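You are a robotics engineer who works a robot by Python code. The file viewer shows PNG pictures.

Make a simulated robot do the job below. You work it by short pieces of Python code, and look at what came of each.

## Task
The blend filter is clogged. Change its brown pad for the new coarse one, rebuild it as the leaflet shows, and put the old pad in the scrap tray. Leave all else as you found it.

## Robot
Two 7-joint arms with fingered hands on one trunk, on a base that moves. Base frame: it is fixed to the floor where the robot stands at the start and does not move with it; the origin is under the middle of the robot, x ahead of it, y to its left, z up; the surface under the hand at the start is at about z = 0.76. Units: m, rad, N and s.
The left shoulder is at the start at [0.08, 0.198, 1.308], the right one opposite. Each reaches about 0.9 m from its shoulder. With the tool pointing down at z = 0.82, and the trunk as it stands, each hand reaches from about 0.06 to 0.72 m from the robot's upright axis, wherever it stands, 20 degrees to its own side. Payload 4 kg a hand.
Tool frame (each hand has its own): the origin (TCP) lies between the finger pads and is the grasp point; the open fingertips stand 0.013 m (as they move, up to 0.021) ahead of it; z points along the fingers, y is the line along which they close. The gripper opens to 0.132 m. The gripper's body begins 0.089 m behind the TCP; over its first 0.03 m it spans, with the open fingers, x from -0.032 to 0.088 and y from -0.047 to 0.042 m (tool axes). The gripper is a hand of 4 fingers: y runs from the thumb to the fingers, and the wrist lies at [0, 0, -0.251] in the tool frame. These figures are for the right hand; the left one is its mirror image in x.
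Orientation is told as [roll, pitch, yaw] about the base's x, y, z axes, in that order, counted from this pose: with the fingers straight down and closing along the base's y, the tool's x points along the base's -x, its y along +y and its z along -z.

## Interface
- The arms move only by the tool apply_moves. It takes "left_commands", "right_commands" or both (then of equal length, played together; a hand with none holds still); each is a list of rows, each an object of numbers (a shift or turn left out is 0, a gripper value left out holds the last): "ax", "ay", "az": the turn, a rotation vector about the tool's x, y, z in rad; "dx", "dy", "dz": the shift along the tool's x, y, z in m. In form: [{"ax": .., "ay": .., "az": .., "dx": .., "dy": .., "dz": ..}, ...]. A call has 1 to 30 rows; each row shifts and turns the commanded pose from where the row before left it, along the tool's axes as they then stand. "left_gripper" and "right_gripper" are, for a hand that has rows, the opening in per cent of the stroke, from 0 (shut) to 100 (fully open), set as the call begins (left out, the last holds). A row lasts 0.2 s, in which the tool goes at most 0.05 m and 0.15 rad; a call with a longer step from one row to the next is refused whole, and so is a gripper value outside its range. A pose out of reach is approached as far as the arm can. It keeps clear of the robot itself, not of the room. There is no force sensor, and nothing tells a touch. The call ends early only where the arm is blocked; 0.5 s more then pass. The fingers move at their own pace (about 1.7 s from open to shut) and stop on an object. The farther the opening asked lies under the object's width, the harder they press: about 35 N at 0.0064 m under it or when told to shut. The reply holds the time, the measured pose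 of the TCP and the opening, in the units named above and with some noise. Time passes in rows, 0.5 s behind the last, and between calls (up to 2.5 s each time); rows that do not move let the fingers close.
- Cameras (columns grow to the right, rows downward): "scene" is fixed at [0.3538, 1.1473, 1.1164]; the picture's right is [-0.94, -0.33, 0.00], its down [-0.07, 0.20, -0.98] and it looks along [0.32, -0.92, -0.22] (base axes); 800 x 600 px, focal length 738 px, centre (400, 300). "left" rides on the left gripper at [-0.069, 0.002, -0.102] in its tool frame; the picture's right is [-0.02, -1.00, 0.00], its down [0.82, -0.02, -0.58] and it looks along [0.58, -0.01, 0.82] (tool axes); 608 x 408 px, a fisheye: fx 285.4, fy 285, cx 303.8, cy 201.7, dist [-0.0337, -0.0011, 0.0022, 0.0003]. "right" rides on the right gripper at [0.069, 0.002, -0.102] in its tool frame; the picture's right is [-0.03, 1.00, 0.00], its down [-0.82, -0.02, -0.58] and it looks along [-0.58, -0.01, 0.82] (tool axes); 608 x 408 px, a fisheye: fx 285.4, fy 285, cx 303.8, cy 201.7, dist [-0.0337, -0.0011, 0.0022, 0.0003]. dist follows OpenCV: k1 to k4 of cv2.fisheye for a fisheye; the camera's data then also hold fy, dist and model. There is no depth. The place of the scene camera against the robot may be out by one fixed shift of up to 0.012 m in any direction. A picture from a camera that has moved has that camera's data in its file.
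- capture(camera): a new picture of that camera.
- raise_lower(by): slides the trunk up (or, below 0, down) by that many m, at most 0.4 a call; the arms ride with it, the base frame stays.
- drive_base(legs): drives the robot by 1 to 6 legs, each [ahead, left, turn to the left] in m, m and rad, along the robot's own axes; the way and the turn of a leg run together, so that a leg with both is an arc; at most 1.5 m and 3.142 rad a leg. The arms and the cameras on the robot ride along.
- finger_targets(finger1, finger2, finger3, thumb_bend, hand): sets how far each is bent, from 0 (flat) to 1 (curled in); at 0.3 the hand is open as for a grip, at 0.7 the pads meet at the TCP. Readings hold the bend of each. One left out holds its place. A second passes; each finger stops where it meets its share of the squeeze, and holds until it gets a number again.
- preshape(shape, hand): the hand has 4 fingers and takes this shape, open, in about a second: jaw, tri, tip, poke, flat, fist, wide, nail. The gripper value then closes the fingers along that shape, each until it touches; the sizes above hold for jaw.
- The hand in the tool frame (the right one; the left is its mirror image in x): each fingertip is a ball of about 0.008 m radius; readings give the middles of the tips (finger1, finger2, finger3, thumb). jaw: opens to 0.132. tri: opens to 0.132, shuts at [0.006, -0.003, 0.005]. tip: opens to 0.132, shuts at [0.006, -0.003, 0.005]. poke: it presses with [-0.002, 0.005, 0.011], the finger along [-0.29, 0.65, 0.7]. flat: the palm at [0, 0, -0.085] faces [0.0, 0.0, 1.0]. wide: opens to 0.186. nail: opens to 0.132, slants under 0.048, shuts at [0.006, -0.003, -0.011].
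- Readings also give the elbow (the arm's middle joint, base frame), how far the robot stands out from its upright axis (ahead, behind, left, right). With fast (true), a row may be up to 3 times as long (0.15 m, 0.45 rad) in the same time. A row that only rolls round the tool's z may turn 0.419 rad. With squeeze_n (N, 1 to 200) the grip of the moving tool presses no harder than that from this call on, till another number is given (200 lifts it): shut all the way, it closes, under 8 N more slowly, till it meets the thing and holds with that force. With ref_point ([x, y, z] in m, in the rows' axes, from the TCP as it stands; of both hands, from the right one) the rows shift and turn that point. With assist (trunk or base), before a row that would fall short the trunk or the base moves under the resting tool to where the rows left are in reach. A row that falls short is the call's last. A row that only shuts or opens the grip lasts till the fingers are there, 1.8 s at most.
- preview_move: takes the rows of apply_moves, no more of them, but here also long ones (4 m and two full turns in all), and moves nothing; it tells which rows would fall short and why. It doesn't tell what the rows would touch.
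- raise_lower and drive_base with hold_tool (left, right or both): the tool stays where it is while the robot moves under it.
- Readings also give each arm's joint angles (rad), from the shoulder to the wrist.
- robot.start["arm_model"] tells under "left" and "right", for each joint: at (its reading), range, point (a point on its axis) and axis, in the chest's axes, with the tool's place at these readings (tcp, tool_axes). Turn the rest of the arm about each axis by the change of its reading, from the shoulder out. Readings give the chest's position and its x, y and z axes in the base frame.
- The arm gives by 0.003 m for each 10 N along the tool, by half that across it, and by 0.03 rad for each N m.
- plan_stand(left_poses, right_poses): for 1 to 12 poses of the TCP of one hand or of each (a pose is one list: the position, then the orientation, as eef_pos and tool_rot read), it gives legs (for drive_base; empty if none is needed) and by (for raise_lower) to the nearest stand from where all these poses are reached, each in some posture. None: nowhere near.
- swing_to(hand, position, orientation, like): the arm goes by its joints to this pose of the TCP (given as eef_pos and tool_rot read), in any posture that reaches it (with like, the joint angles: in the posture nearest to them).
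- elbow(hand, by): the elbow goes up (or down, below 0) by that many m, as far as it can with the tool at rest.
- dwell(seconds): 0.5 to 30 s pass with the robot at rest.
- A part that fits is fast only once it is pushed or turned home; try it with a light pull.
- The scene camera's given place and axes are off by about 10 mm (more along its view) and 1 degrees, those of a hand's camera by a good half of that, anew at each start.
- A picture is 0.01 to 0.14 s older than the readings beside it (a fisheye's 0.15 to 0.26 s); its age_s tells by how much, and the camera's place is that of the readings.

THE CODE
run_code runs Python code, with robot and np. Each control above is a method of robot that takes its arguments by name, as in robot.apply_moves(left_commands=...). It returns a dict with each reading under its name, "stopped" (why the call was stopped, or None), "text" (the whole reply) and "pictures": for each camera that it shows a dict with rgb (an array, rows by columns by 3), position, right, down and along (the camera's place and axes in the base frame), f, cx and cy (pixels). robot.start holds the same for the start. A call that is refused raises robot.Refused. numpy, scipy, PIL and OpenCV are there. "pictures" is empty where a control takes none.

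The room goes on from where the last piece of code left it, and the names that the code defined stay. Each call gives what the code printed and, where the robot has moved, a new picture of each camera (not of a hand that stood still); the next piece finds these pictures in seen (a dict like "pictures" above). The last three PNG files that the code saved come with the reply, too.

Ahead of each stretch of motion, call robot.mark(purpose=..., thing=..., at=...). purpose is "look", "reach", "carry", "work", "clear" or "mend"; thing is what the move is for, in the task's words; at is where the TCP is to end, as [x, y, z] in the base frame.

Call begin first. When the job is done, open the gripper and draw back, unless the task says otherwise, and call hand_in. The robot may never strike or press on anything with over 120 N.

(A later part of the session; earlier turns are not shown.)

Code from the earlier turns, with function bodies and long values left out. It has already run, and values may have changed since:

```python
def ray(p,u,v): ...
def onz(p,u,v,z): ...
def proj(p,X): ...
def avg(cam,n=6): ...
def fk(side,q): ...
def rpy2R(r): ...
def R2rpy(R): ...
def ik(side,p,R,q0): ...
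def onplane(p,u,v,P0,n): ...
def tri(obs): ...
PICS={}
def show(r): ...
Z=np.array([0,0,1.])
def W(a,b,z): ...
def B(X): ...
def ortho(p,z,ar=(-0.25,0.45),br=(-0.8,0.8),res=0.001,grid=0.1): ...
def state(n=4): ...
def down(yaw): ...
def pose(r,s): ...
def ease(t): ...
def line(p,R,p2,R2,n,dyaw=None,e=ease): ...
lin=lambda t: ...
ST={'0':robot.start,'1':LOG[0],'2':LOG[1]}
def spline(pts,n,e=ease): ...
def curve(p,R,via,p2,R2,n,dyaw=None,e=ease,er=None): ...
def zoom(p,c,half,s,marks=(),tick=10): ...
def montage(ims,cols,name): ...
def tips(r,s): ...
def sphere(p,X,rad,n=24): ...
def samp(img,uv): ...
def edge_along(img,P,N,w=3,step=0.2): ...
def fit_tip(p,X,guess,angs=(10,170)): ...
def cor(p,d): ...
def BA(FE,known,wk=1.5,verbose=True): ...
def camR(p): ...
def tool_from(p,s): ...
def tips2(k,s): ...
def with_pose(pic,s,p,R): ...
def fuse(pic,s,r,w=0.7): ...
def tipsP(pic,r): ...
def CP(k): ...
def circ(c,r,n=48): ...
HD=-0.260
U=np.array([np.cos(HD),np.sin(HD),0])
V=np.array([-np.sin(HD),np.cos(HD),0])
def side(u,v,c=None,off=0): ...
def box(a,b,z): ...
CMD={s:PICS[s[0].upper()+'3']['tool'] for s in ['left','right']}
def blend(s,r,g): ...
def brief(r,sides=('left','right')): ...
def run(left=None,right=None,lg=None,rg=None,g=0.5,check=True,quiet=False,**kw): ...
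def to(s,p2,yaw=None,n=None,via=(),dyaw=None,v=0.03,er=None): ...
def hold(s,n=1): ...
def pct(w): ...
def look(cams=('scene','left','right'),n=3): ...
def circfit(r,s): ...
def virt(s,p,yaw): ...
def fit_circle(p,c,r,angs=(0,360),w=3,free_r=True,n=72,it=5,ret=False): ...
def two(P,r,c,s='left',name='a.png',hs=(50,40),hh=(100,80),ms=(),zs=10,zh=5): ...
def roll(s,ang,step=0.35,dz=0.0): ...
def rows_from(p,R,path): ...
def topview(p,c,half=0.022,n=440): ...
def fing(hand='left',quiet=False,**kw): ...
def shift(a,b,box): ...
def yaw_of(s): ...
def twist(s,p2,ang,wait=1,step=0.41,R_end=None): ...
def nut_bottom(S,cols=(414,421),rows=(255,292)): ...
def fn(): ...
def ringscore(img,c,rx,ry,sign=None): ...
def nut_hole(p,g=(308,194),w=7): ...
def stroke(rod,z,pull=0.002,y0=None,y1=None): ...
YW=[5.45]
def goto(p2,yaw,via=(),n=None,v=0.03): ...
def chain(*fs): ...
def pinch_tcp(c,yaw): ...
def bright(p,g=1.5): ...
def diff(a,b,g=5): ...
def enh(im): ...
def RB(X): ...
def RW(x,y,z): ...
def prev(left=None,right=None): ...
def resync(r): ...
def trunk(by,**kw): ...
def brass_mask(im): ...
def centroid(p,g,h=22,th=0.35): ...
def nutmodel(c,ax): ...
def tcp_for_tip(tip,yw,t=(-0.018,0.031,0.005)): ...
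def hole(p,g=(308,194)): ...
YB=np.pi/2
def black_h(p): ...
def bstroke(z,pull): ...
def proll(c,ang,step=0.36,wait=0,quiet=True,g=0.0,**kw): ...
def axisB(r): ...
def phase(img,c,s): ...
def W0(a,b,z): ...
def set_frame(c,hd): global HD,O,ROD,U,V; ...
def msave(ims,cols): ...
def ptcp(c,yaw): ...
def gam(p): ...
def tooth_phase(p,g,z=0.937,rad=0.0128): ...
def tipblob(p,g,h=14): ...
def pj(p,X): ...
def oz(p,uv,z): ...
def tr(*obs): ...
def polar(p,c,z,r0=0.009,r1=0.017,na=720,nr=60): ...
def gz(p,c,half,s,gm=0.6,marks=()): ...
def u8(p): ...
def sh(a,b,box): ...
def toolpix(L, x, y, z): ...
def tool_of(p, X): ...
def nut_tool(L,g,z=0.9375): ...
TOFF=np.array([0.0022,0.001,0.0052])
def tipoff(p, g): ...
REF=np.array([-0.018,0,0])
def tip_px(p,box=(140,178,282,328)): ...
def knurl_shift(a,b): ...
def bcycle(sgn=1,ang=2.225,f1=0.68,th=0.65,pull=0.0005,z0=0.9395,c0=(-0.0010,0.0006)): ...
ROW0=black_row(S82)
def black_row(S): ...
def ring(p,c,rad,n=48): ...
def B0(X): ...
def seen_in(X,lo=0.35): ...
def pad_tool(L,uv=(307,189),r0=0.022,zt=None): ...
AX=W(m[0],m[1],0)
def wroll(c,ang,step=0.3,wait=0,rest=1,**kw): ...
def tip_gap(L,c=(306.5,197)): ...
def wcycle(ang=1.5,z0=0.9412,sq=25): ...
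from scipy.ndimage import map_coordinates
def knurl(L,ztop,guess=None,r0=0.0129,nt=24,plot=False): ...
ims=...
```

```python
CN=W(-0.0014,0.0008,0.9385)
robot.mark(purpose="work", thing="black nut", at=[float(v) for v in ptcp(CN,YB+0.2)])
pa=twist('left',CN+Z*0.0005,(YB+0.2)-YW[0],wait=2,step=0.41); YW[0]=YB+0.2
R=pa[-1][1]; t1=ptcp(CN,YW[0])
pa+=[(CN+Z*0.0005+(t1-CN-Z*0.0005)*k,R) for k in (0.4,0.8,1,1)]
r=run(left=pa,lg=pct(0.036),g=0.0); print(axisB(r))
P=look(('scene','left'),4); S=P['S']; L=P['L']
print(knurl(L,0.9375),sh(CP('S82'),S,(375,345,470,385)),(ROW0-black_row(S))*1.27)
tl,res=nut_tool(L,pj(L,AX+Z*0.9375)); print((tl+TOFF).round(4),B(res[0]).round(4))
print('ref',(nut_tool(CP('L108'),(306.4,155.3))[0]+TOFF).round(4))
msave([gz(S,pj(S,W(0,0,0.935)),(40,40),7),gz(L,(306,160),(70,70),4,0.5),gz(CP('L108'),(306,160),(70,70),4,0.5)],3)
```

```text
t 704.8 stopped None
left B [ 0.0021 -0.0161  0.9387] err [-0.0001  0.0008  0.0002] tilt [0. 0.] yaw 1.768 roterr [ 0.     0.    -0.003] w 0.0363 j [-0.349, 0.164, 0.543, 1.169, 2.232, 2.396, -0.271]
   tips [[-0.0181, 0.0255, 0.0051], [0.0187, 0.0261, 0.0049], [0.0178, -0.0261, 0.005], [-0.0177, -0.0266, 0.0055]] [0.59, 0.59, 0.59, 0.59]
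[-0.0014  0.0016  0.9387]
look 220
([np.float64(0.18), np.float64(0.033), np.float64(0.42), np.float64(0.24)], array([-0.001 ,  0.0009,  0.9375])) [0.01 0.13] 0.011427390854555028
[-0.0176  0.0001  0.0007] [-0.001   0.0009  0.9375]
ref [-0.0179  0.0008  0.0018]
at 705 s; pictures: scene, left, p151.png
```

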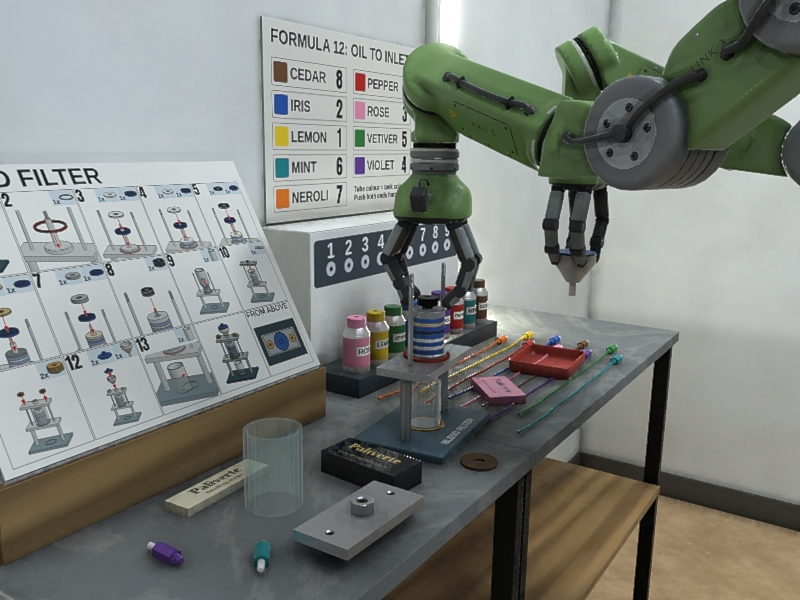

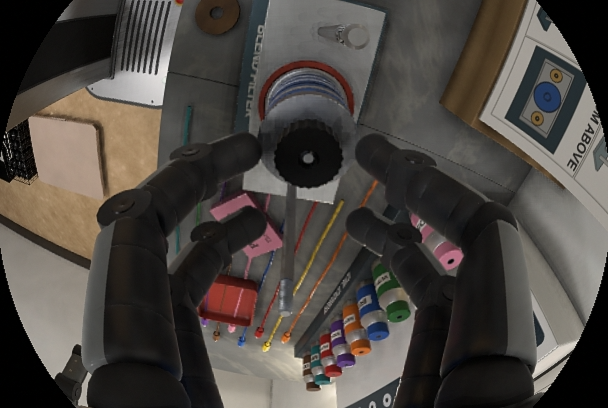

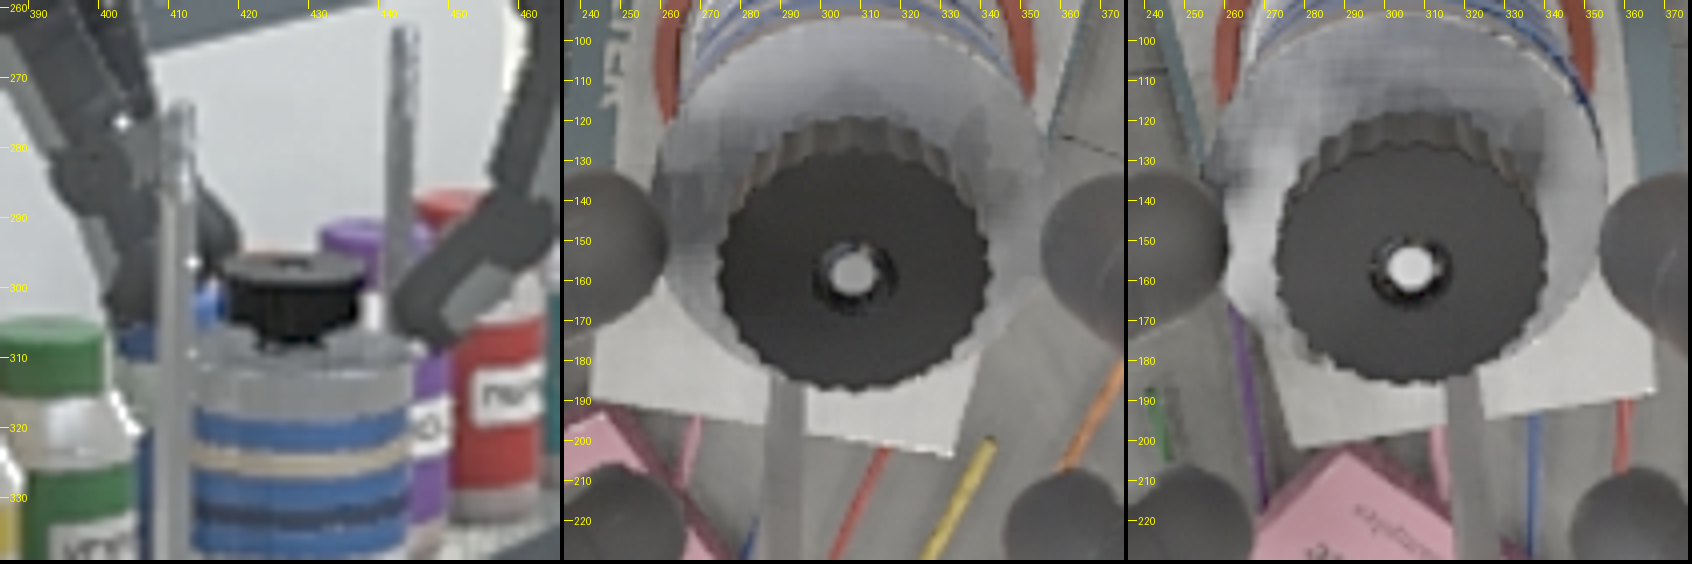

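```python
r=run(left=hold('left',1),lg=pct(0.011),squeeze_n=40,g=0.0); print(axisB(r))
P=look(('scene','left'),4); A=P['L']; st0=sh(CP('S82'),P['S'],(375,345,470,385)); print(knurl(A,0.9375),st0)
ims=[gz(A,(306,160),(60,60),5,0.5)]
if abs(st0[0]-0.03)<0.3:
    a_=CMD['left'][0]+CMD['left'][1]@REF
    r=proll(a_,-0.4,step=0.1,quiet=False); print(axisB(r))
    P=look(('scene','left'),4); L=P['L']; print(knurl(L,0.9375),sh(CP('S82'),P['S'],(375,345,470,385)))
    ims.append(gz(L,(306,160),(60,60),5,0.5))
msave(ims,2)
```

```text
t 706.6 stopped None
left B [ 0.0022 -0.0158  0.9373] err [-0.      0.0011 -0.0012] tilt [0.002 0.001] yaw 1.767 roterr [-0.001  0.002 -0.003] w 0.0196 j [-0.347, 0.161, 0.543, 1.173, 2.236, 2.396, -0.271]
   tips [[-0.0178, 0.0163, 0.0041], [0.0176, 0.0047, -0.0004], [0.0176, -0.0047, 0.0001], [-0.0183, -0.0171, 0.0036]] [0.65, 0.73, 0.73, 0.63]
[-0.0014  0.0019  0.9373]
look 221
([np.float64(0.25), np.float64(0.037), np.float64(0.39), np.float64(0.27)], array([-0.0008,  0.0008,  0.9375])) [0.02 0.12]
t 707.9 stopped None
left B [-0.0037 -0.014   0.9385] err [0.0013 0.0029 0.    ] tilt [ 0.    -0.003] yaw 1.37 roterr [ 0.003 -0.001 -0.   ] w 0.0195 j [-0.354, 0.11, 0.613, 1.15, 2.239, 2.386, -0.654]
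   tips [[-0.0178, 0.0163, 0.0041], [0.0176, 0.0047, -0.0004], [0.0176, -0.0047, 0.0001], [-0.0183, -0.0171, 0.0036]] [0.65, 0.73, 0.73, 0.63]
[-0.0001  0.0037  0.9386]
look 222
([np.float64(0.4), np.float64(0.022), np.float64(0.64), np.float64(0.266)], array([-0.0008,  0.001 ,  0.9375])) [0.03 0.13]
at 708 s; pictures: scene, left, p152.png
```

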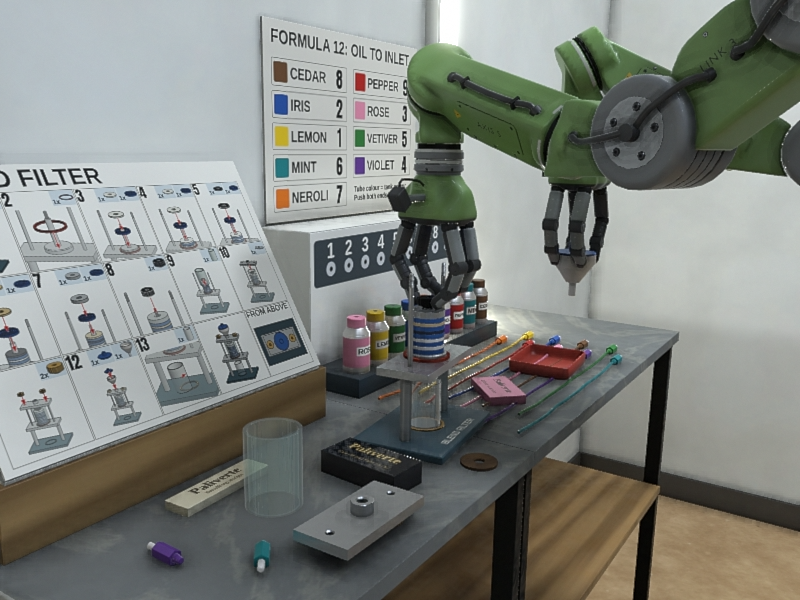

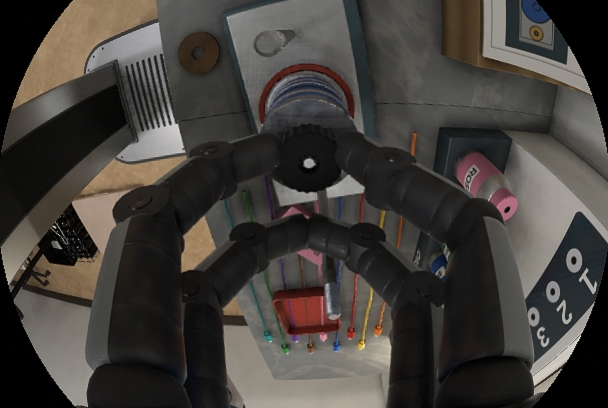

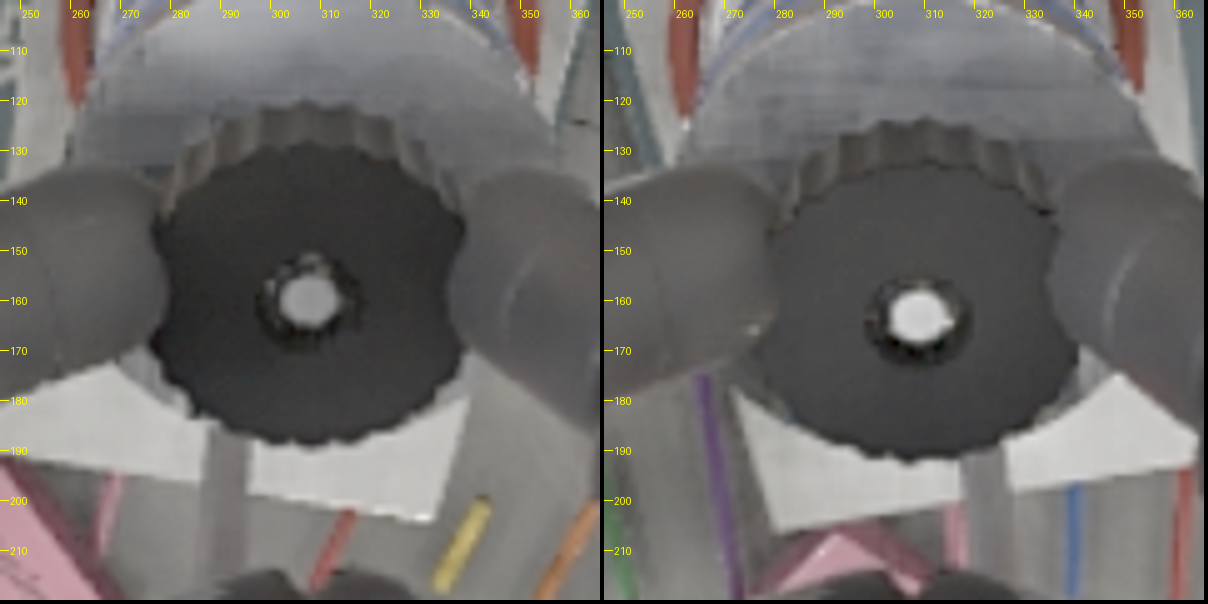

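```python
r=fing(finger2=0.3,finger3=0.3)
P=look(('scene','left'),4); A=P['L']; print(knurl(A,0.9375),sh(CP('S82'),P['S'],(375,345,470,385)))
ims=[gz(A,(306,160),(50,50),5,0.5)]
a_=CMD['left'][0]+CMD['left'][1]@REF
for i in range(2):
    r=proll(a_,-0.14,step=0.07); print(axisB(r),r['left_fingertips'][0],r['left_fingertips'][3])
    P=look(('scene','left'),4); L=P['L']; st=sh(CP('S82'),P['S'],(375,345,470,385)); print(knurl(L,0.9375),st)
    ims.append(gz(L,(306,160),(50,50),5,0.5))
    if abs(st[0]-0.03)>0.4: break
msave(ims,3)
```

```text
t 709.2 stopped None
left B [-0.0037 -0.0141  0.9385] err [0.0012 0.0028 0.    ] tilt [ 0.002 -0.004] yaw 1.37 roterr [ 0.004  0.001 -0.   ] w 0.0185 j [-0.354, 0.11, 0.613, 1.148, 2.238, 2.386, -0.654]
   tips [[-0.0178, 0.0163, 0.0041], [0.0182, 0.0611, 0.0066], [0.0178, -0.0613, 0.007], [-0.0183, -0.0171, 0.0036]] [0.65, 0.38, 0.37, 0.63]
look 223
([np.float64(0.45), np.float64(0.019), np.float64(0.61), np.float64(0.258)], array([-0.001 ,  0.0006,  0.9375])) [0.03 0.13]
[-0.0004  0.0042  0.9391] [-0.0177, 0.0158, 0.0038] [-0.0196, -0.016, 0.0042]
look 224
([np.float64(0.34), np.float64(0.035), np.float64(0.6), np.float64(0.271)], array([-0.0011,  0.0006,  0.9375])) [0.02 0.13]
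[-0.001   0.0034  0.9386] [-0.0177, 0.0158, 0.0038] [-0.0196, -0.016, 0.0042]
look 225
([np.float64(0.16), np.float64(0.018), np.float64(0.28), np.float64(0.246)], array([-0.0021, -0.0003,  0.9375])) [0.02 0.13]
at 711 s; pictures: scene, left, p153.png
```

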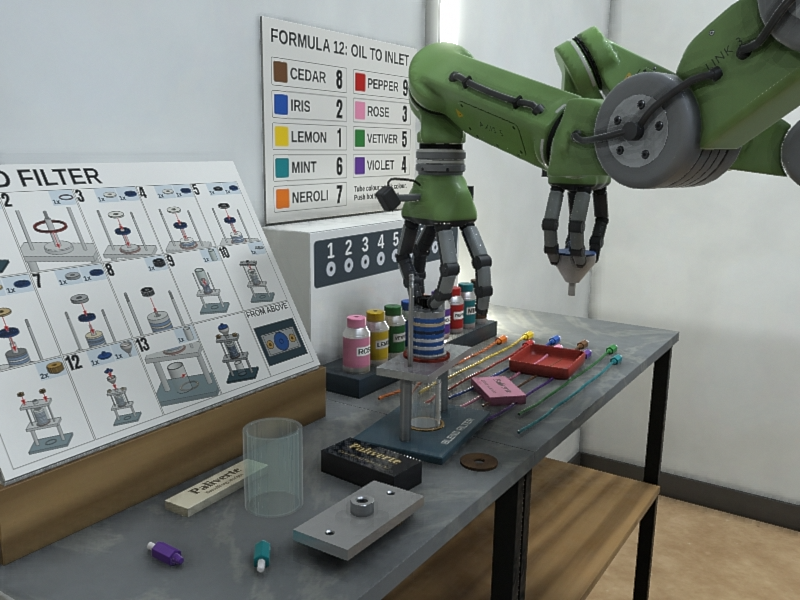

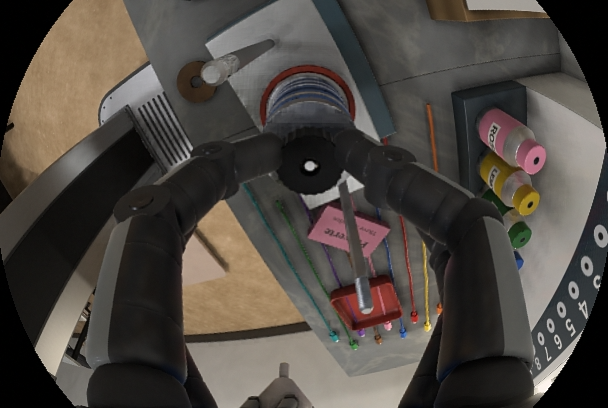

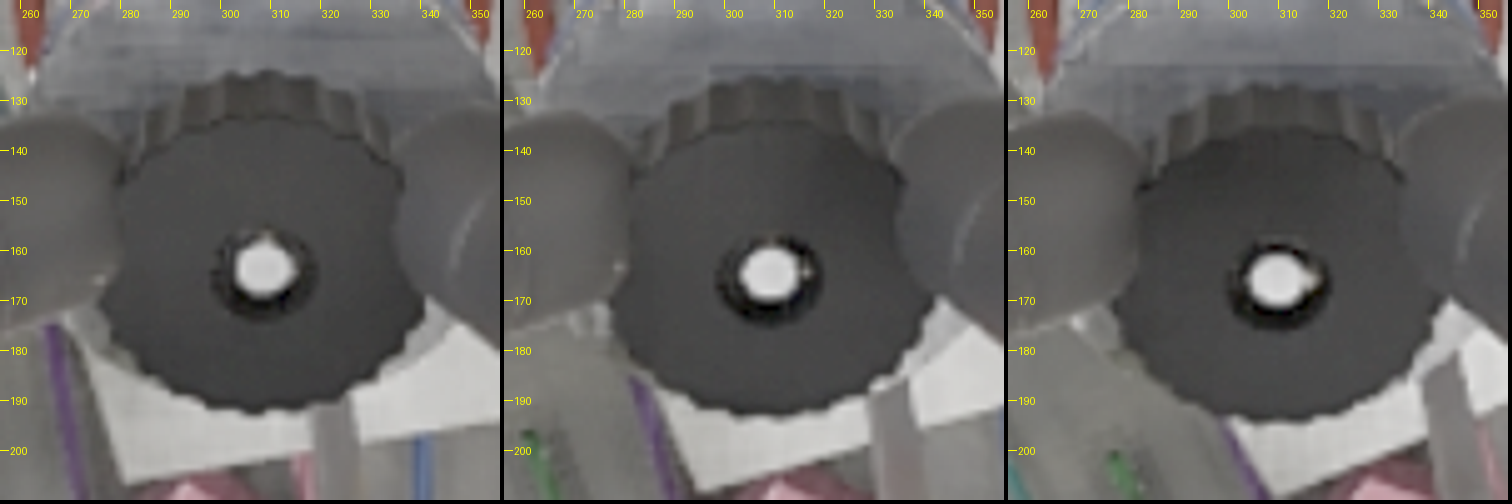

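```python
fing(finger1=0.59,thumb_bend=0.59,quiet=True)
r=proll(W(-0.0012,-0.0005,0.9388),(YB+0.2)-YW[0],step=0.2); print(axisB(r))
r=run(left=hold('left',1),lg=pct(0.011),squeeze_n=40,g=0.0); print(axisB(r))
P=look(('scene','left'),4); A=P['L']; st0=sh(CP('S82'),P['S'],(375,345,470,385)); print(knurl(A,0.9375),st0)
ims=[gz(A,(306,160),(50,50),5,0.5)]
a_=CMD['left'][0]+CMD['left'][1]@REF
for i in range(2):
    if abs(st0[0]-0.03)>0.4: break
    r=proll(a_,-0.2,step=0.1); print(axisB(r),r['left_fingertips'][0],r['left_fingertips'][3])
    P=look(('scene','left'),4); L=P['L']; st0=sh(CP('S82'),P['S'],(375,345,470,385)); print(knurl(L,0.9375),st0)
    ims.append(gz(L,(306,160),(50,50),5,0.5))
msave(ims,3)
```

```text
Traceback (most recent call last):
  File "code208", line 3, in <module>
    r=proll(W(-0.0012,-0.0005,0.9388),(YB+0.2)-YW[0],step=0.2); print(axisB(r))
  File "code77", line 14, in proll
    r=robot.apply_moves(left_commands=rows,ref_point=REF.tolist(),**kw); LOG.append(r); LAST[0]=r
Refused: row 2 steps farther than a row can; nothing moved
at 713 s; pictures: scene, left
```

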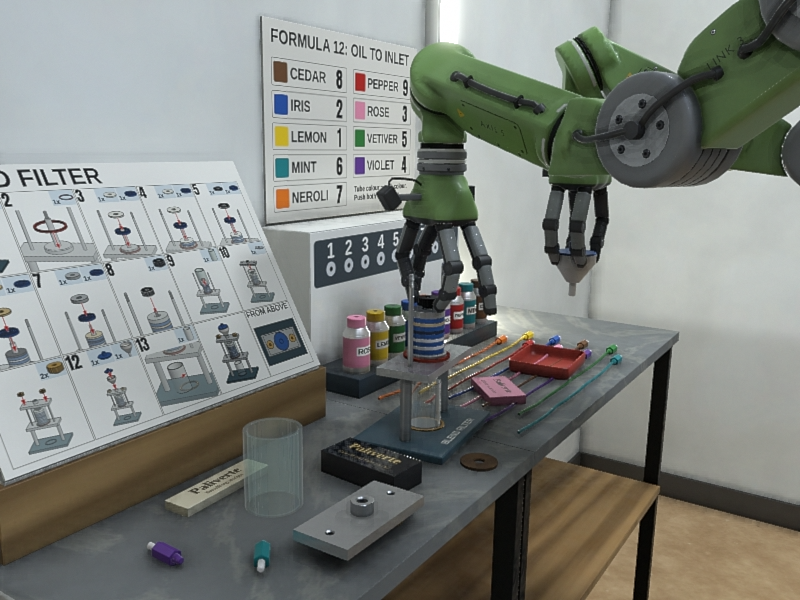

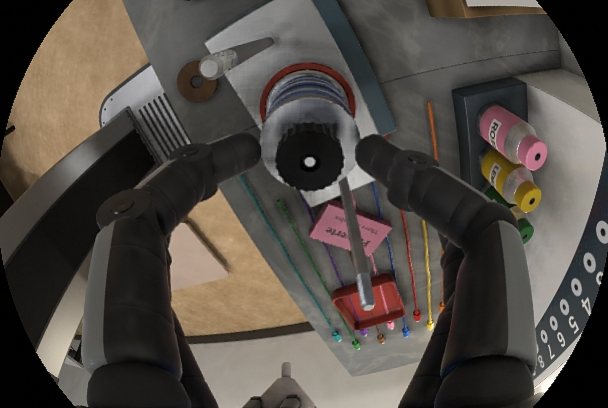

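```python
P=look(('left',),4); print('open',knurl(P['L'],0.9375))
r=proll(W(-0.0012,-0.0005,0.9388),(YB+0.2)-YW[0],step=0.148); print(axisB(r))
r=run(left=hold('left',1),lg=pct(0.011),squeeze_n=40,g=0.0); print(axisB(r))
P=look(('scene','left'),4); A=P['L']; st0=sh(CP('S82'),P['S'],(375,345,470,385)); print(knurl(A,0.9375),st0)
ims=[gz(A,(306,160),(50,50),5,0.5)]
a_=CMD['left'][0]+CMD['left'][1]@REF
for i in range(2):
    if abs(st0[0]-0.03)>0.4: break
    r=proll(a_,-0.2,step=0.1); print(axisB(r),r['left_fingertips'][0],r['left_fingertips'][3])
    P=look(('scene','left'),4); L=P['L']; st0=sh(CP('S82'),P['S'],(375,345,470,385)); print(knurl(L,0.9375),st0)
    ims.append(gz(L,(306,160),(50,50),5,0.5))
msave(ims,3)
```

```text
look 226
open ([np.float64(0.26), np.float64(0.027), np.float64(0.31), np.float64(0.335)], array([-0.0007,  0.0008,  0.9375]))
[-0.0009  0.0016  0.9389]
t 715.3 stopped None
left B [ 0.0027 -0.0161  0.9392] err [0.0003 0.0021 0.0004] tilt [-0.001 -0.005] yaw 1.763 roterr [ 0.005 -0.001 -0.008] w 0.0468 j [-0.351, 0.168, 0.541, 1.168, 2.232, 2.393, -0.271]
   tips [[-0.0181, 0.0207, 0.0061], [0.0182, 0.0575, 0.0069], [0.0178, -0.056, 0.0051], [-0.0188, -0.0197, 0.0062]] [0.62, 0.4, 0.41, 0.64]
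[-0.0007  0.0016  0.9393]
look 227
([np.float64(0.26), np.float64(0.014), np.float64(0.31), np.float64(0.249)], array([-0.0014,  0.0013,  0.9375])) [0.02 0.12]
[-0.0011  0.0032  0.9381] [-0.018, 0.0209, 0.0054] [-0.0177, -0.0197, 0.0055]
look 228
([np.float64(0.23), np.float64(0.017), np.float64(0.26), np.float64(0.188)], array([-0.0013,  0.0025,  0.9375])) [0.02 0.13]
[-0.0015  0.0004  0.938 ] [-0.018, 0.017, 0.0048] [-0.0206, -0.0158, 0.0044]
look 229
([np.float64(0.15), np.float64(0.022), np.float64(0.13), np.float64(0.24)], array([-0.0021,  0.    ,  0.9375])) [0.01 0.12]
at 717 s; pictures: scene, left, p154.png
```

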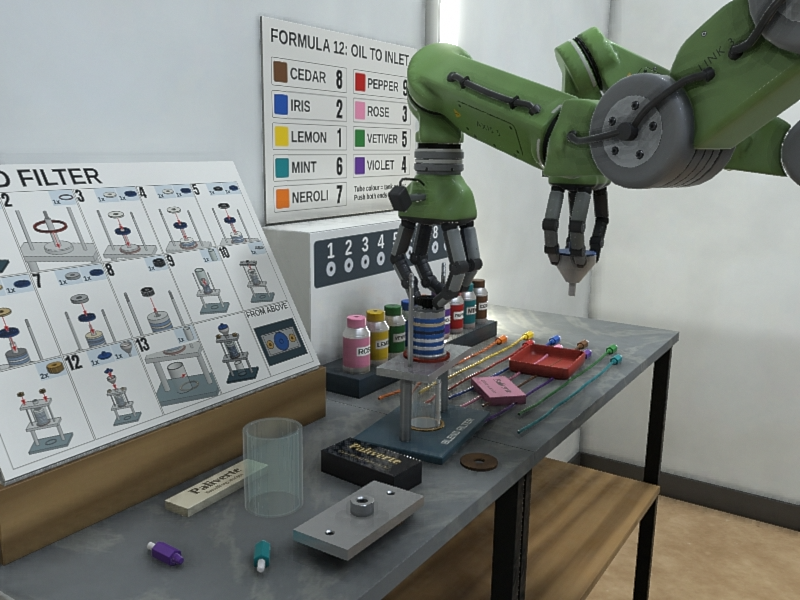

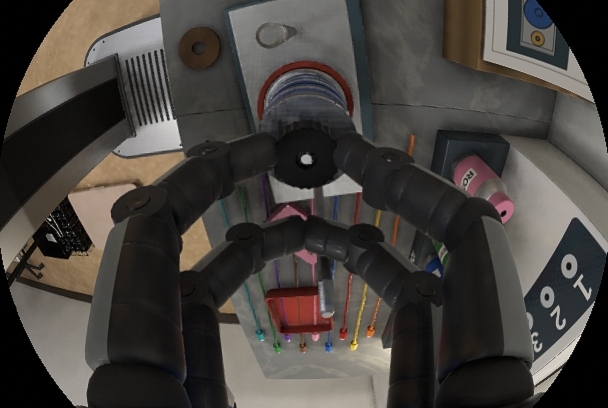

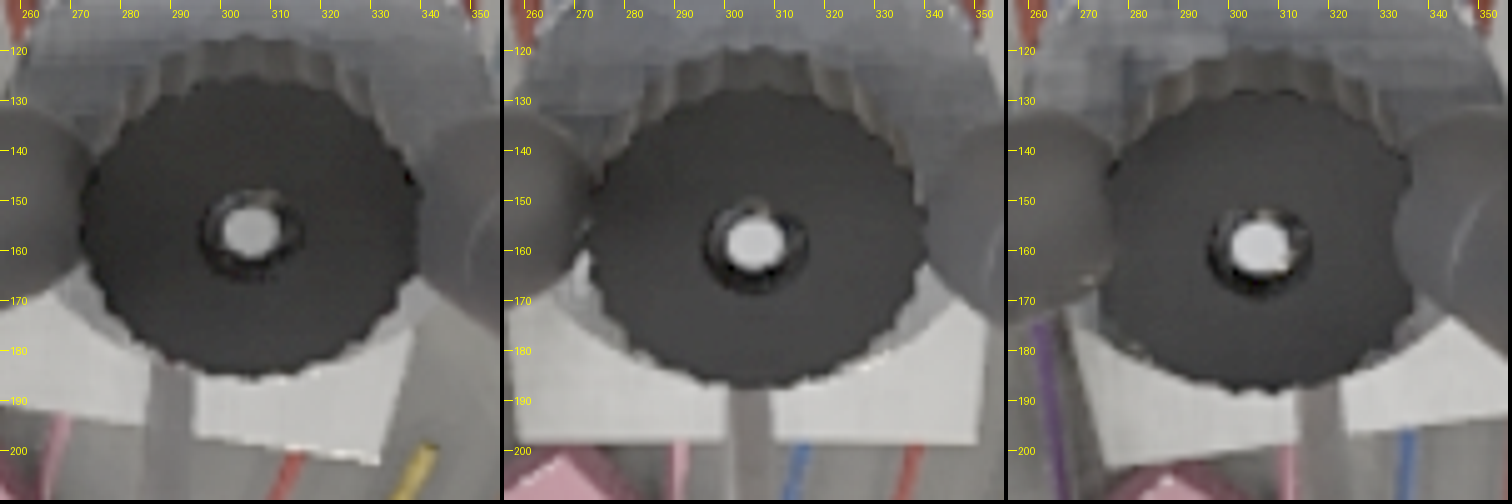

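```python
r=fing(finger2=0.3,finger3=0.3,quiet=True)
P=look(('scene','left'),4); A=P['L']; print(knurl(A,0.9375),sh(CP('S82'),P['S'],(375,345,470,385)))
ims=[gz(A,(306,160),(50,50),5,0.5)]
a_=CMD['left'][0]+CMD['left'][1]@REF
for i in range(2):
    r=proll(a_,-0.17,step=0.09); print(axisB(r),r['left_fingertips'][0],r['left_fingertips'][3])
    P=look(('scene','left'),4); L=P['L']; st=sh(CP('S82'),P['S'],(375,345,470,385)); print(knurl(L,0.9375),st)
    ims.append(gz(L,(306,160),(50,50),5,0.5))
    if abs(st[0]-0.03)>0.4: break
msave(ims,3)
```

```text
look 230
([np.float64(0.11), np.float64(0.018), np.float64(0.25), np.float64(0.331)], array([-0.0016,  0.0001,  0.9375])) [0.02 0.12]
[-0.0001  0.004   0.9388] [-0.0177, 0.017, 0.004] [-0.0206, -0.0158, 0.0044]
look 231
([np.float64(0.91), np.float64(0.016), np.float64(0.11), np.float64(0.233)], array([-0.0015,  0.0004,  0.9375])) [0.02 0.12]
[0.001  0.0045 0.9377] [-0.0177, 0.017, 0.004] [-0.02, -0.0145, 0.0039]
look 232
([np.float64(0.74), np.float64(0.016), np.float64(0.97), np.float64(0.239)], array([-0.0011,  0.0011,  0.9375])) [0.03 0.13]
at 720 s; pictures: scene, left, p155.png
```

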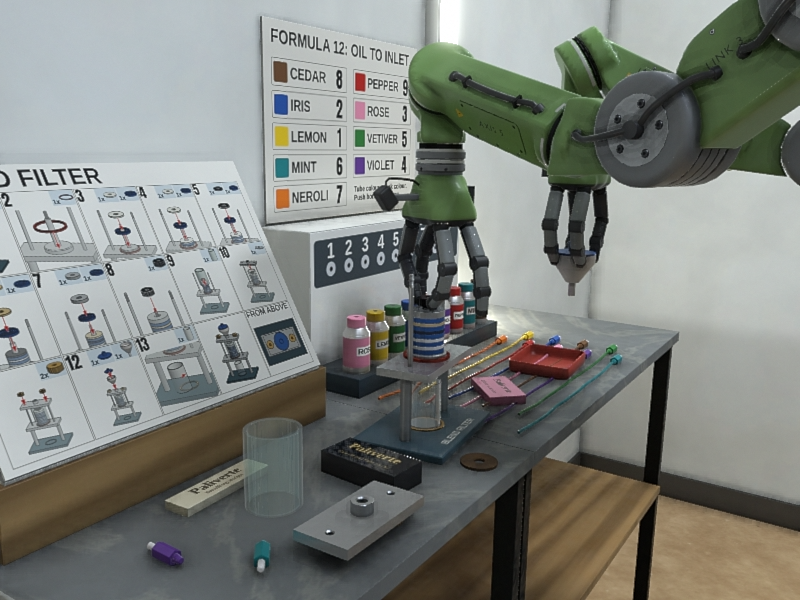

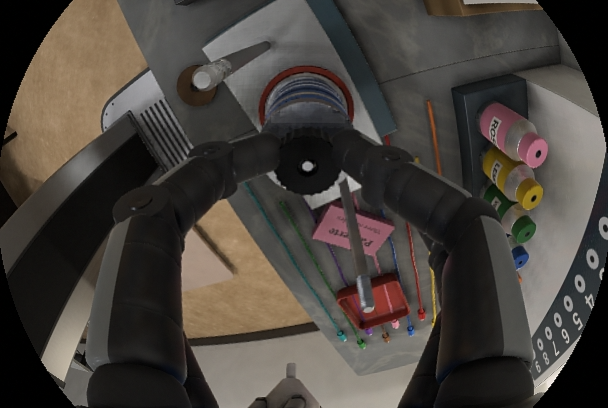

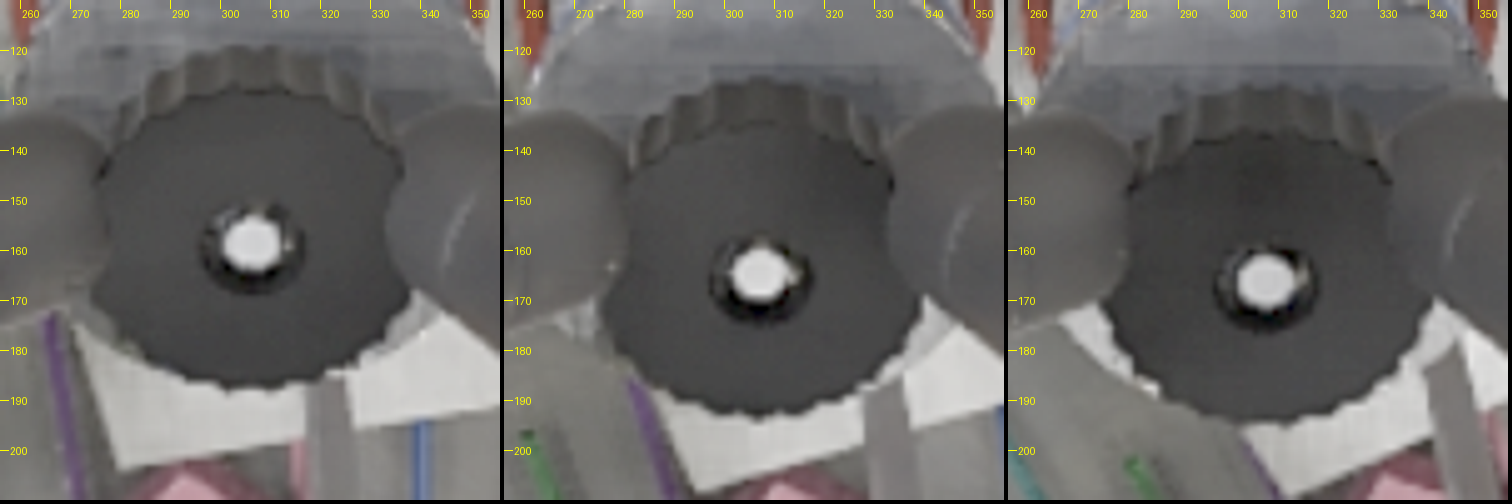

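```python
for k in list(range(76,98))+list(range(108,116)):
    key='L%d'%k
    if key not in PICS: continue
    r_=ST[str(k)]; p,Rm=pose(r_,'left'); y=(R2rpy(Rm)[2]-HD+np.pi)%(2*np.pi)-np.pi
    try: print(k,r_['t'],'yaw',round(y-YB,2),'teeth',round((y-YB)/2/np.pi*24,2),np.abs(np.array(r_['left_fingertips'])[:,1]).round(3),knurl(CP(key),0.9375))
    except Exception as e: print(k,e)
```

```text
76 323.3 yaw -1.24 teeth -4.74 [0.074 0.03  0.03  0.075] ([np.float64(0.3), np.float64(0.061), np.float64(0.88), np.float64(0.003)], array([ 0.0004, -0.0001,  0.9375]))
77 325.3 yaw -1.24 teeth -4.74 [0.074 0.018 0.018 0.078] ([np.float64(0.65), np.float64(0.008), np.float64(0.04), np.float64(0.005)], array([-0.0011,  0.0009,  0.9375]))
78 327.6 yaw -0.06 teeth -0.25 [0.074 0.016 0.018 0.078] ([np.float64(0.47), np.float64(0.016), np.float64(0.6), np.float64(0.039)], array([-0.0013, -0.0017,  0.9375]))
79 329.7 yaw 1.11 teeth 4.24 [0.074 0.014 0.014 0.078] ([np.float64(0.0), np.float64(0.051), np.float64(0.66), np.float64(0.036)], array([-0.001 ,  0.0022,  0.9375]))
80 331.0 yaw 1.12 teeth 4.29 [0.074 0.03  0.03  0.075] ([np.float64(0.37), np.float64(0.052), np.float64(0.54), np.float64(0.099)], array([-0.0004,  0.0004,  0.9375]))
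82 333.8 yaw -0.2 teeth -0.77 [0.074 0.03  0.03  0.075] ([np.float64(0.34), np.float64(0.031), np.float64(0.51), np.float64(0.182)], array([-0.0001, -0.002 ,  0.9375]))
83 336.7 yaw -0.2 teeth -0.77 [0.074 0.018 0.017 0.076] ([np.float64(0.29), np.float64(0.024), np.float64(0.51), np.float64(0.166)], array([-0.0005, -0.001 ,  0.9375]))
84 338.4 yaw 0.19 teeth 0.72 [0.074 0.018 0.017 0.076] ([np.float64(0.52), np.float64(0.025), np.float64(0.46), np.float64(0.12)], array([ 0.0003, -0.0003,  0.9375]))
85 340.2 yaw -0.19 teeth -0.73 [0.074 0.018 0.017 0.076] ([np.float64(0.7), np.float64(0.012), np.float64(0.54), np.float64(0.18)], array([-0.0013, -0.0012,  0.9375]))
87 343.1 yaw -0.15 teeth -0.58 [0.028 0.028 0.028 0.028] ([np.float64(0.37), np.float64(0.026), np.float64(0.5), np.float64(0.149)], array([-0.001 , -0.0009,  0.9375]))
88 346.6 yaw -0.15 teeth -0.57 [0.006 0.018 0.017 0.002] ([np.float64(0.86), np.float64(0.018), np.float64(0.57), np.float64(0.138)], array([-0.0007,  0.0001,  0.9375]))
89 348.3 yaw -0.01 teeth -0.05 [0.006 0.018 0.017 0.002] ([np.float64(0.86), np.float64(0.022), np.float64(0.62), np.float64(0.161)], array([-0.0001, -0.0005,  0.9375]))
90 348.9 yaw -0.01 teeth -0.05 [0.006 0.018 0.017 0.002] ([np.float64(0.84), np.float64(0.021), np.float64(0.53), np.float64(0.09)], array([-0.0012, -0.0003,  0.9375]))
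91 350.0 yaw -0.01 teeth -0.04 [0.006 0.017 0.018 0.002] ([np.float64(0.57), np.float64(0.026), np.float64(0.65), np.float64(0.172)], array([-0.0021, -0.0029,  0.9375]))
92 351.1 yaw -0.01 teeth -0.04 [0.006 0.017 0.017 0.002] ([np.float64(0.84), np.float64(0.022), np.float64(0.54), np.float64(0.163)], array([-0.0013, -0.0038,  0.9375]))
93 352.2 yaw -0.01 teeth -0.05 [0.006 0.019 0.017 0.002] ([np.float64(0.72), np.float64(0.017), np.float64(0.59), np.float64(0.142)], array([-0.0019,  0.0002,  0.9375]))
94 355.0 yaw -0.3 teeth -1.14 [0.024 0.024 0.023 0.024] ([np.float64(0.04), np.float64(0.02), np.float64(0.58), np.float64(0.222)], array([-0.0009,  0.0007,  0.9375]))
95 357.8 yaw -0.3 teeth -1.14 [0.007 0.006 0.004 0.003] ([np.float64(0.49), np.float64(0.049), np.float64(0.75), np.float64(0.011)], array([-0.0009,  0.0008,  0.9375]))
96 359.5 yaw 0.09 teeth 0.35 [0.006 0.004 0.002 0.   ] ([np.float64(0.54), np.float64(0.044), np.float64(0.62), np.float64(0.048)], array([-0.0014, -0.0005,  0.9375]))
97 362.5 yaw 0.61 teeth 2.34 [0.016 0.017 0.015 0.016] ([np.float64(0.29), np.float64(0.054), np.float64(0.59), np.float64(0.229)], array([-0.0011,  0.0013,  0.9375]))
108 383.3 yaw -0.18 teeth -0.7 [0.026 0.026 0.026 0.026] ([np.float64(0.49), np.float64(0.024), np.float64(0.54), np.float64(0.278)], array([-0.0016, -0.0005,  0.9375]))
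109 384.9 yaw -0.19 teeth -0.71 [0.018 0.004 0.006 0.018] ([np.float64(0.53), np.float64(0.011), np.float64(0.59), np.float64(0.239)], array([-0.0015,  0.0009,  0.9375]))
110 386.4 yaw 0.21 teeth 0.79 [0.018 0.004 0.006 0.017] ([np.float64(0.69), np.float64(0.038), np.float64(0.82), np.float64(0.348)], array([-0.0004,  0.0012,  0.9375]))
111 387.6 yaw 0.21 teeth 0.79 [0.018 0.061 0.063 0.017] ([np.float64(0.75), np.float64(0.025), np.float64(0.83), np.float64(0.313)], array([-0.0004,  0.0013,  0.9375]))
112 390.2 yaw 1.13 teeth 4.31 [0.018 0.062 0.063 0.017] ([np.float64(0.56), np.float64(0.037), np.float64(0.58), np.float64(0.226)], array([-0.001 ,  0.0015,  0.9375]))
113 395.7 yaw -1.1 teeth -4.22 [0.024 0.075 0.074 0.012] ([np.float64(0.08), np.float64(0.002), np.float64(0.47), np.float64(0.25)], array([-0.0022,  0.0014,  0.9375]))
114 399.3 yaw 1.13 teeth 4.31 [0.018 0.075 0.074 0.012] ([np.float64(0.53), np.float64(0.028), np.float64(0.52), np.float64(0.294)], array([-0.001 ,  0.0011,  0.9375]))
115 403.9 yaw -1.1 teeth -4.19 [0.019 0.075 0.074 0.016] ([np.float64(0.46), np.float64(0.021), np.float64(0.47), np.float64(0.148)], array([-0.0016,  0.0001,  0.9375]))
at 720 s; pictures: none, as the robot has not moved
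```

```python
def depth(L,ztop=0.9375):
    """depth of the spindle tip under the nut's top face, from the tip's centre against the nut's outline"""
    c=AX+Z*ztop
    ct,rt,et=fit_circle(L,c-Z*0.001,0.0022,w=4)
    ct,rt,et=fit_circle(L,ct,0.0022,w=2)
    d=np.array(L['position'])-c; a0=np.degrees(np.arctan2(d@V,d@U))
    ch,rh,eh=fit_circle(L,np.array([ct[0],ct[1],ztop]),0.0039,angs=(a0+70,a0+290),w=2,free_r=True)
    u=d[:2]/np.linalg.norm(d[:2]); tn=np.linalg.norm(d[:2])/d[2]
    co,ro,eo=fit_circle(L,ch,0.0128,angs=(a0+135,a0+225),w=2,free_r=False)
    f=lambda cc:1+((ct-cc)[:2]@u)/tn*1000
    return round(f(ch),2),round(f(co),2),round(rt*1000,2),round(rh*1000,2),round(tn,2)
for k in list(range(108,122))+list(range(220,233)):
    key='L%d'%k
    if key not in PICS: continue
    r_=ST[str(k)]; p,Rm=pose(r_,'left'); y=(R2rpy(Rm)[2]-HD+np.pi)%(2*np.pi)-np.pi
    s=''
    if 'S%d'%k in PICS:
        try: s=round((ROW0-black_row(CP('S%d'%k)))*1.27,2)
        except Exception: s='-'
    try: print(k,r_['t'],'yaw',round(y-YB,2),[float(v) for v in depth(CP(key))],'scene',s,'knurl',knurl(CP(key),0.9375)[0][2])
    except Exception as e: print(k,e)
```

```text
108 383.3 yaw -0.18 [1.08, 1.28, 2.09, 4.07, 0.49] scene 0.14 knurl 0.54
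109 384.9 yaw -0.19 [0.96, 1.33, 2.09, 4.13, 0.52] scene 0.28 knurl 0.59
110 386.4 yaw 0.21 [1.49, 1.25, 2.1, 3.92, 0.52] scene 0.15 knurl 0.82
111 387.6 yaw 0.21 [0.79, 1.22, 2.1, 4.14, 0.52] scene 0.01 knurl 0.83
112 390.2 yaw 1.13 [0.03, 1.2, 2.1, 3.53, 0.51] scene 0.14 knurl 0.58
113 395.7 yaw -1.1 [1.01, 1.25, 2.07, 4.14, 0.48] scene  knurl 0.47
114 399.3 yaw 1.13 [1.86, 1.77, 2.07, 2.93, 0.48] scene 0.29 knurl 0.52
115 403.9 yaw -1.1 [1.51, 2.33, 2.13, 4.19, 0.51] scene  knurl 0.47
116 407.5 yaw 1.12 [0.06, 2.32, 2.07, 3.96, 0.49] scene 0.94 knurl 0.83
117 411.8 yaw -1.1 [2.06, 2.11, 2.04, 4.04, 0.49] scene  knurl 0.73
118 415.4 yaw 1.13 [1.23, 2.92, 2.06, 3.77, 0.48] scene 1.25 knurl 0.19
119 419.7 yaw -1.1 [2.2, 2.88, 2.07, 4.11, 0.48] scene  knurl 0.18
120 423.4 yaw 1.13 [2.51, 3.16, 2.02, 3.21, 0.49] scene 1.33 knurl 0.23
121 423.4 yaw 1.13 [1.64, 3.16, 2.02, 3.52, 0.49] scene 1.33 knurl 0.24
220 704.8 yaw 0.2 [0.92, 1.2, 2.01, 4.15, 0.51] scene 0.01 knurl 0.42
221 706.6 yaw 0.2 [2.59, 1.22, 2.06, 3.2, 0.51] scene 12.08 knurl 0.39
222 707.9 yaw -0.2 [0.57, 1.39, 2.13, 4.27, 0.53] scene 0.58 knurl 0.64
223 709.2 yaw -0.2 [1.16, 1.4, 2.09, 4.15, 0.53] scene 0.28 knurl 0.61
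224 710.1 yaw -0.34 [1.03, 1.42, 2.1, 4.21, 0.54] scene -0.14 knurl 0.6
225 711.0 yaw -0.48 [0.93, 1.46, 2.1, 4.17, 0.53] scene - knurl 0.28
226 713.1 yaw -0.48 [0.99, 1.23, 2.1, 4.11, 0.52] scene  knurl 0.31
227 715.3 yaw 0.19 [1.52, 1.19, 2.06, 3.7, 0.5] scene 0.01 knurl 0.31
228 716.2 yaw -0.0 [0.76, 1.05, 2.07, 4.14, 0.52] scene 0.01 knurl 0.26
229 717.0 yaw -0.2 [0.6, 1.26, 2.13, 4.15, 0.5] scene 0.29 knurl 0.13
230 718.2 yaw -0.2 [0.79, 1.09, 2.09, 4.17, 0.5] scene 0.25 knurl 0.25
231 718.9 yaw -0.37 [1.14, 1.34, 2.07, 4.13, 0.54] scene 0.06 knurl 0.11
232 719.6 yaw -0.53 [1.11, 1.04, 2.12, 4.1, 0.55] scene - knurl 0.97
at 720 s; pictures: none, as the robot has not moved
```

```python
ims=[]
for i in range(2):
    a_=CMD['left'][0]+CMD['left'][1]@REF+CMD['left'][1]@np.array([0.0012,0,0])
    r=proll(a_,-0.27,step=0.1); print(axisB(r),r['left_fingertips'][0],r['left_fingertips'][3])
    P=look(('scene','left'),4); L=P['L']; st=sh(CP('S82'),P['S'],(375,345,470,385)); print(knurl(L,0.9375),st,depth(L))
    ims.append(gz(L,(306,160),(50,50),5,0.5))
    if abs(st[0]-0.03)>0.4: break
msave(ims,2)
```

```text
[0.003  0.0052 0.9385] [-0.0177, 0.0152, 0.0033] [-0.0201, -0.013, 0.0035]
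look 233
([np.float64(0.02), np.float64(0.016), np.float64(0.76), np.float64(0.131)], array([-0.0038, -0.0006,  0.9375])) [ 0.62 -0.3 ] (np.float64(1.06), np.float64(1.2), np.float64(2.14), np.float64(4.12), np.float64(0.56))
at 721 s; pictures: scene, left, p156.png
```

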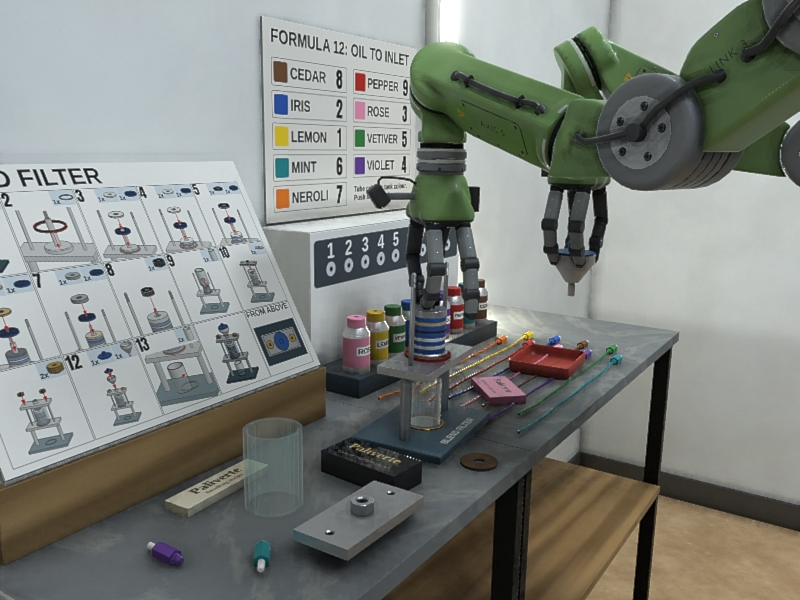

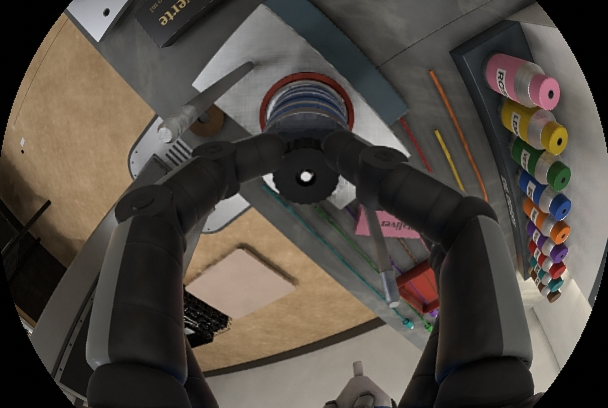

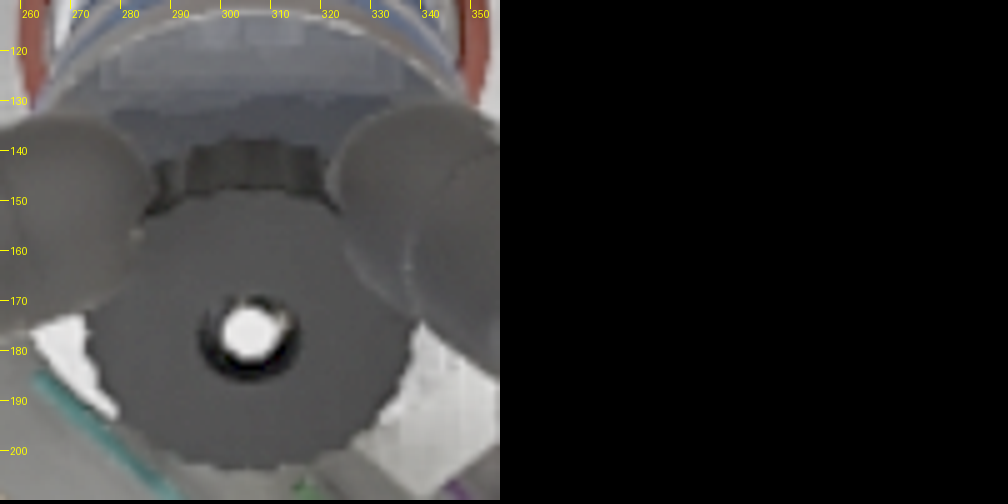

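```python
robot.mark(purpose="clear", thing="black nut", at=[float(v) for v in CMD['left'][0]+Z*0.05])
r=fing(finger1=0.56,thumb_bend=0.56); print(axisB(r))
P=look(('scene','left'),4); L=P['L']; S=P['S']; st=sh(CP('S82'),S,(375,345,470,385)); print(knurl(L,0.9375),st,depth(L))
msave([gz(L,(306,160),(70,70),5,0.5),gz(S,(428,370),(70,100),4,0.8)],2)
```

```text
t 721.7 stopped None
left B [-0.0131 -0.0124  0.9379] err [ 0.0018  0.0016 -0.0009] tilt [0.006 0.001] yaw 0.753 roterr [ 0.004  0.004 -0.007] w 0.0478 j [-0.356, 0.044, 0.707, 1.122, 2.234, 2.393, -1.272]
   tips [[-0.0186, 0.032, 0.0049], [0.0181, 0.0724, 0.006], [0.0186, -0.0748, 0.005], [-0.0188, -0.0309, 0.0052]] [0.56, 0.3, 0.3, 0.56]
[ 0.0001 -0.0001  0.9379]
look 234
([np.float64(0.72), np.float64(0.017), np.float64(0.92), np.float64(0.171)], array([ 0.0006, -0.0003,  0.9375])) [-0.2  -0.09] (np.float64(1.38), np.float64(1.16), np.float64(2.1), np.float64(4.04), np.float64(0.51))
at 722 s; pictures: scene, left, p157.png
```

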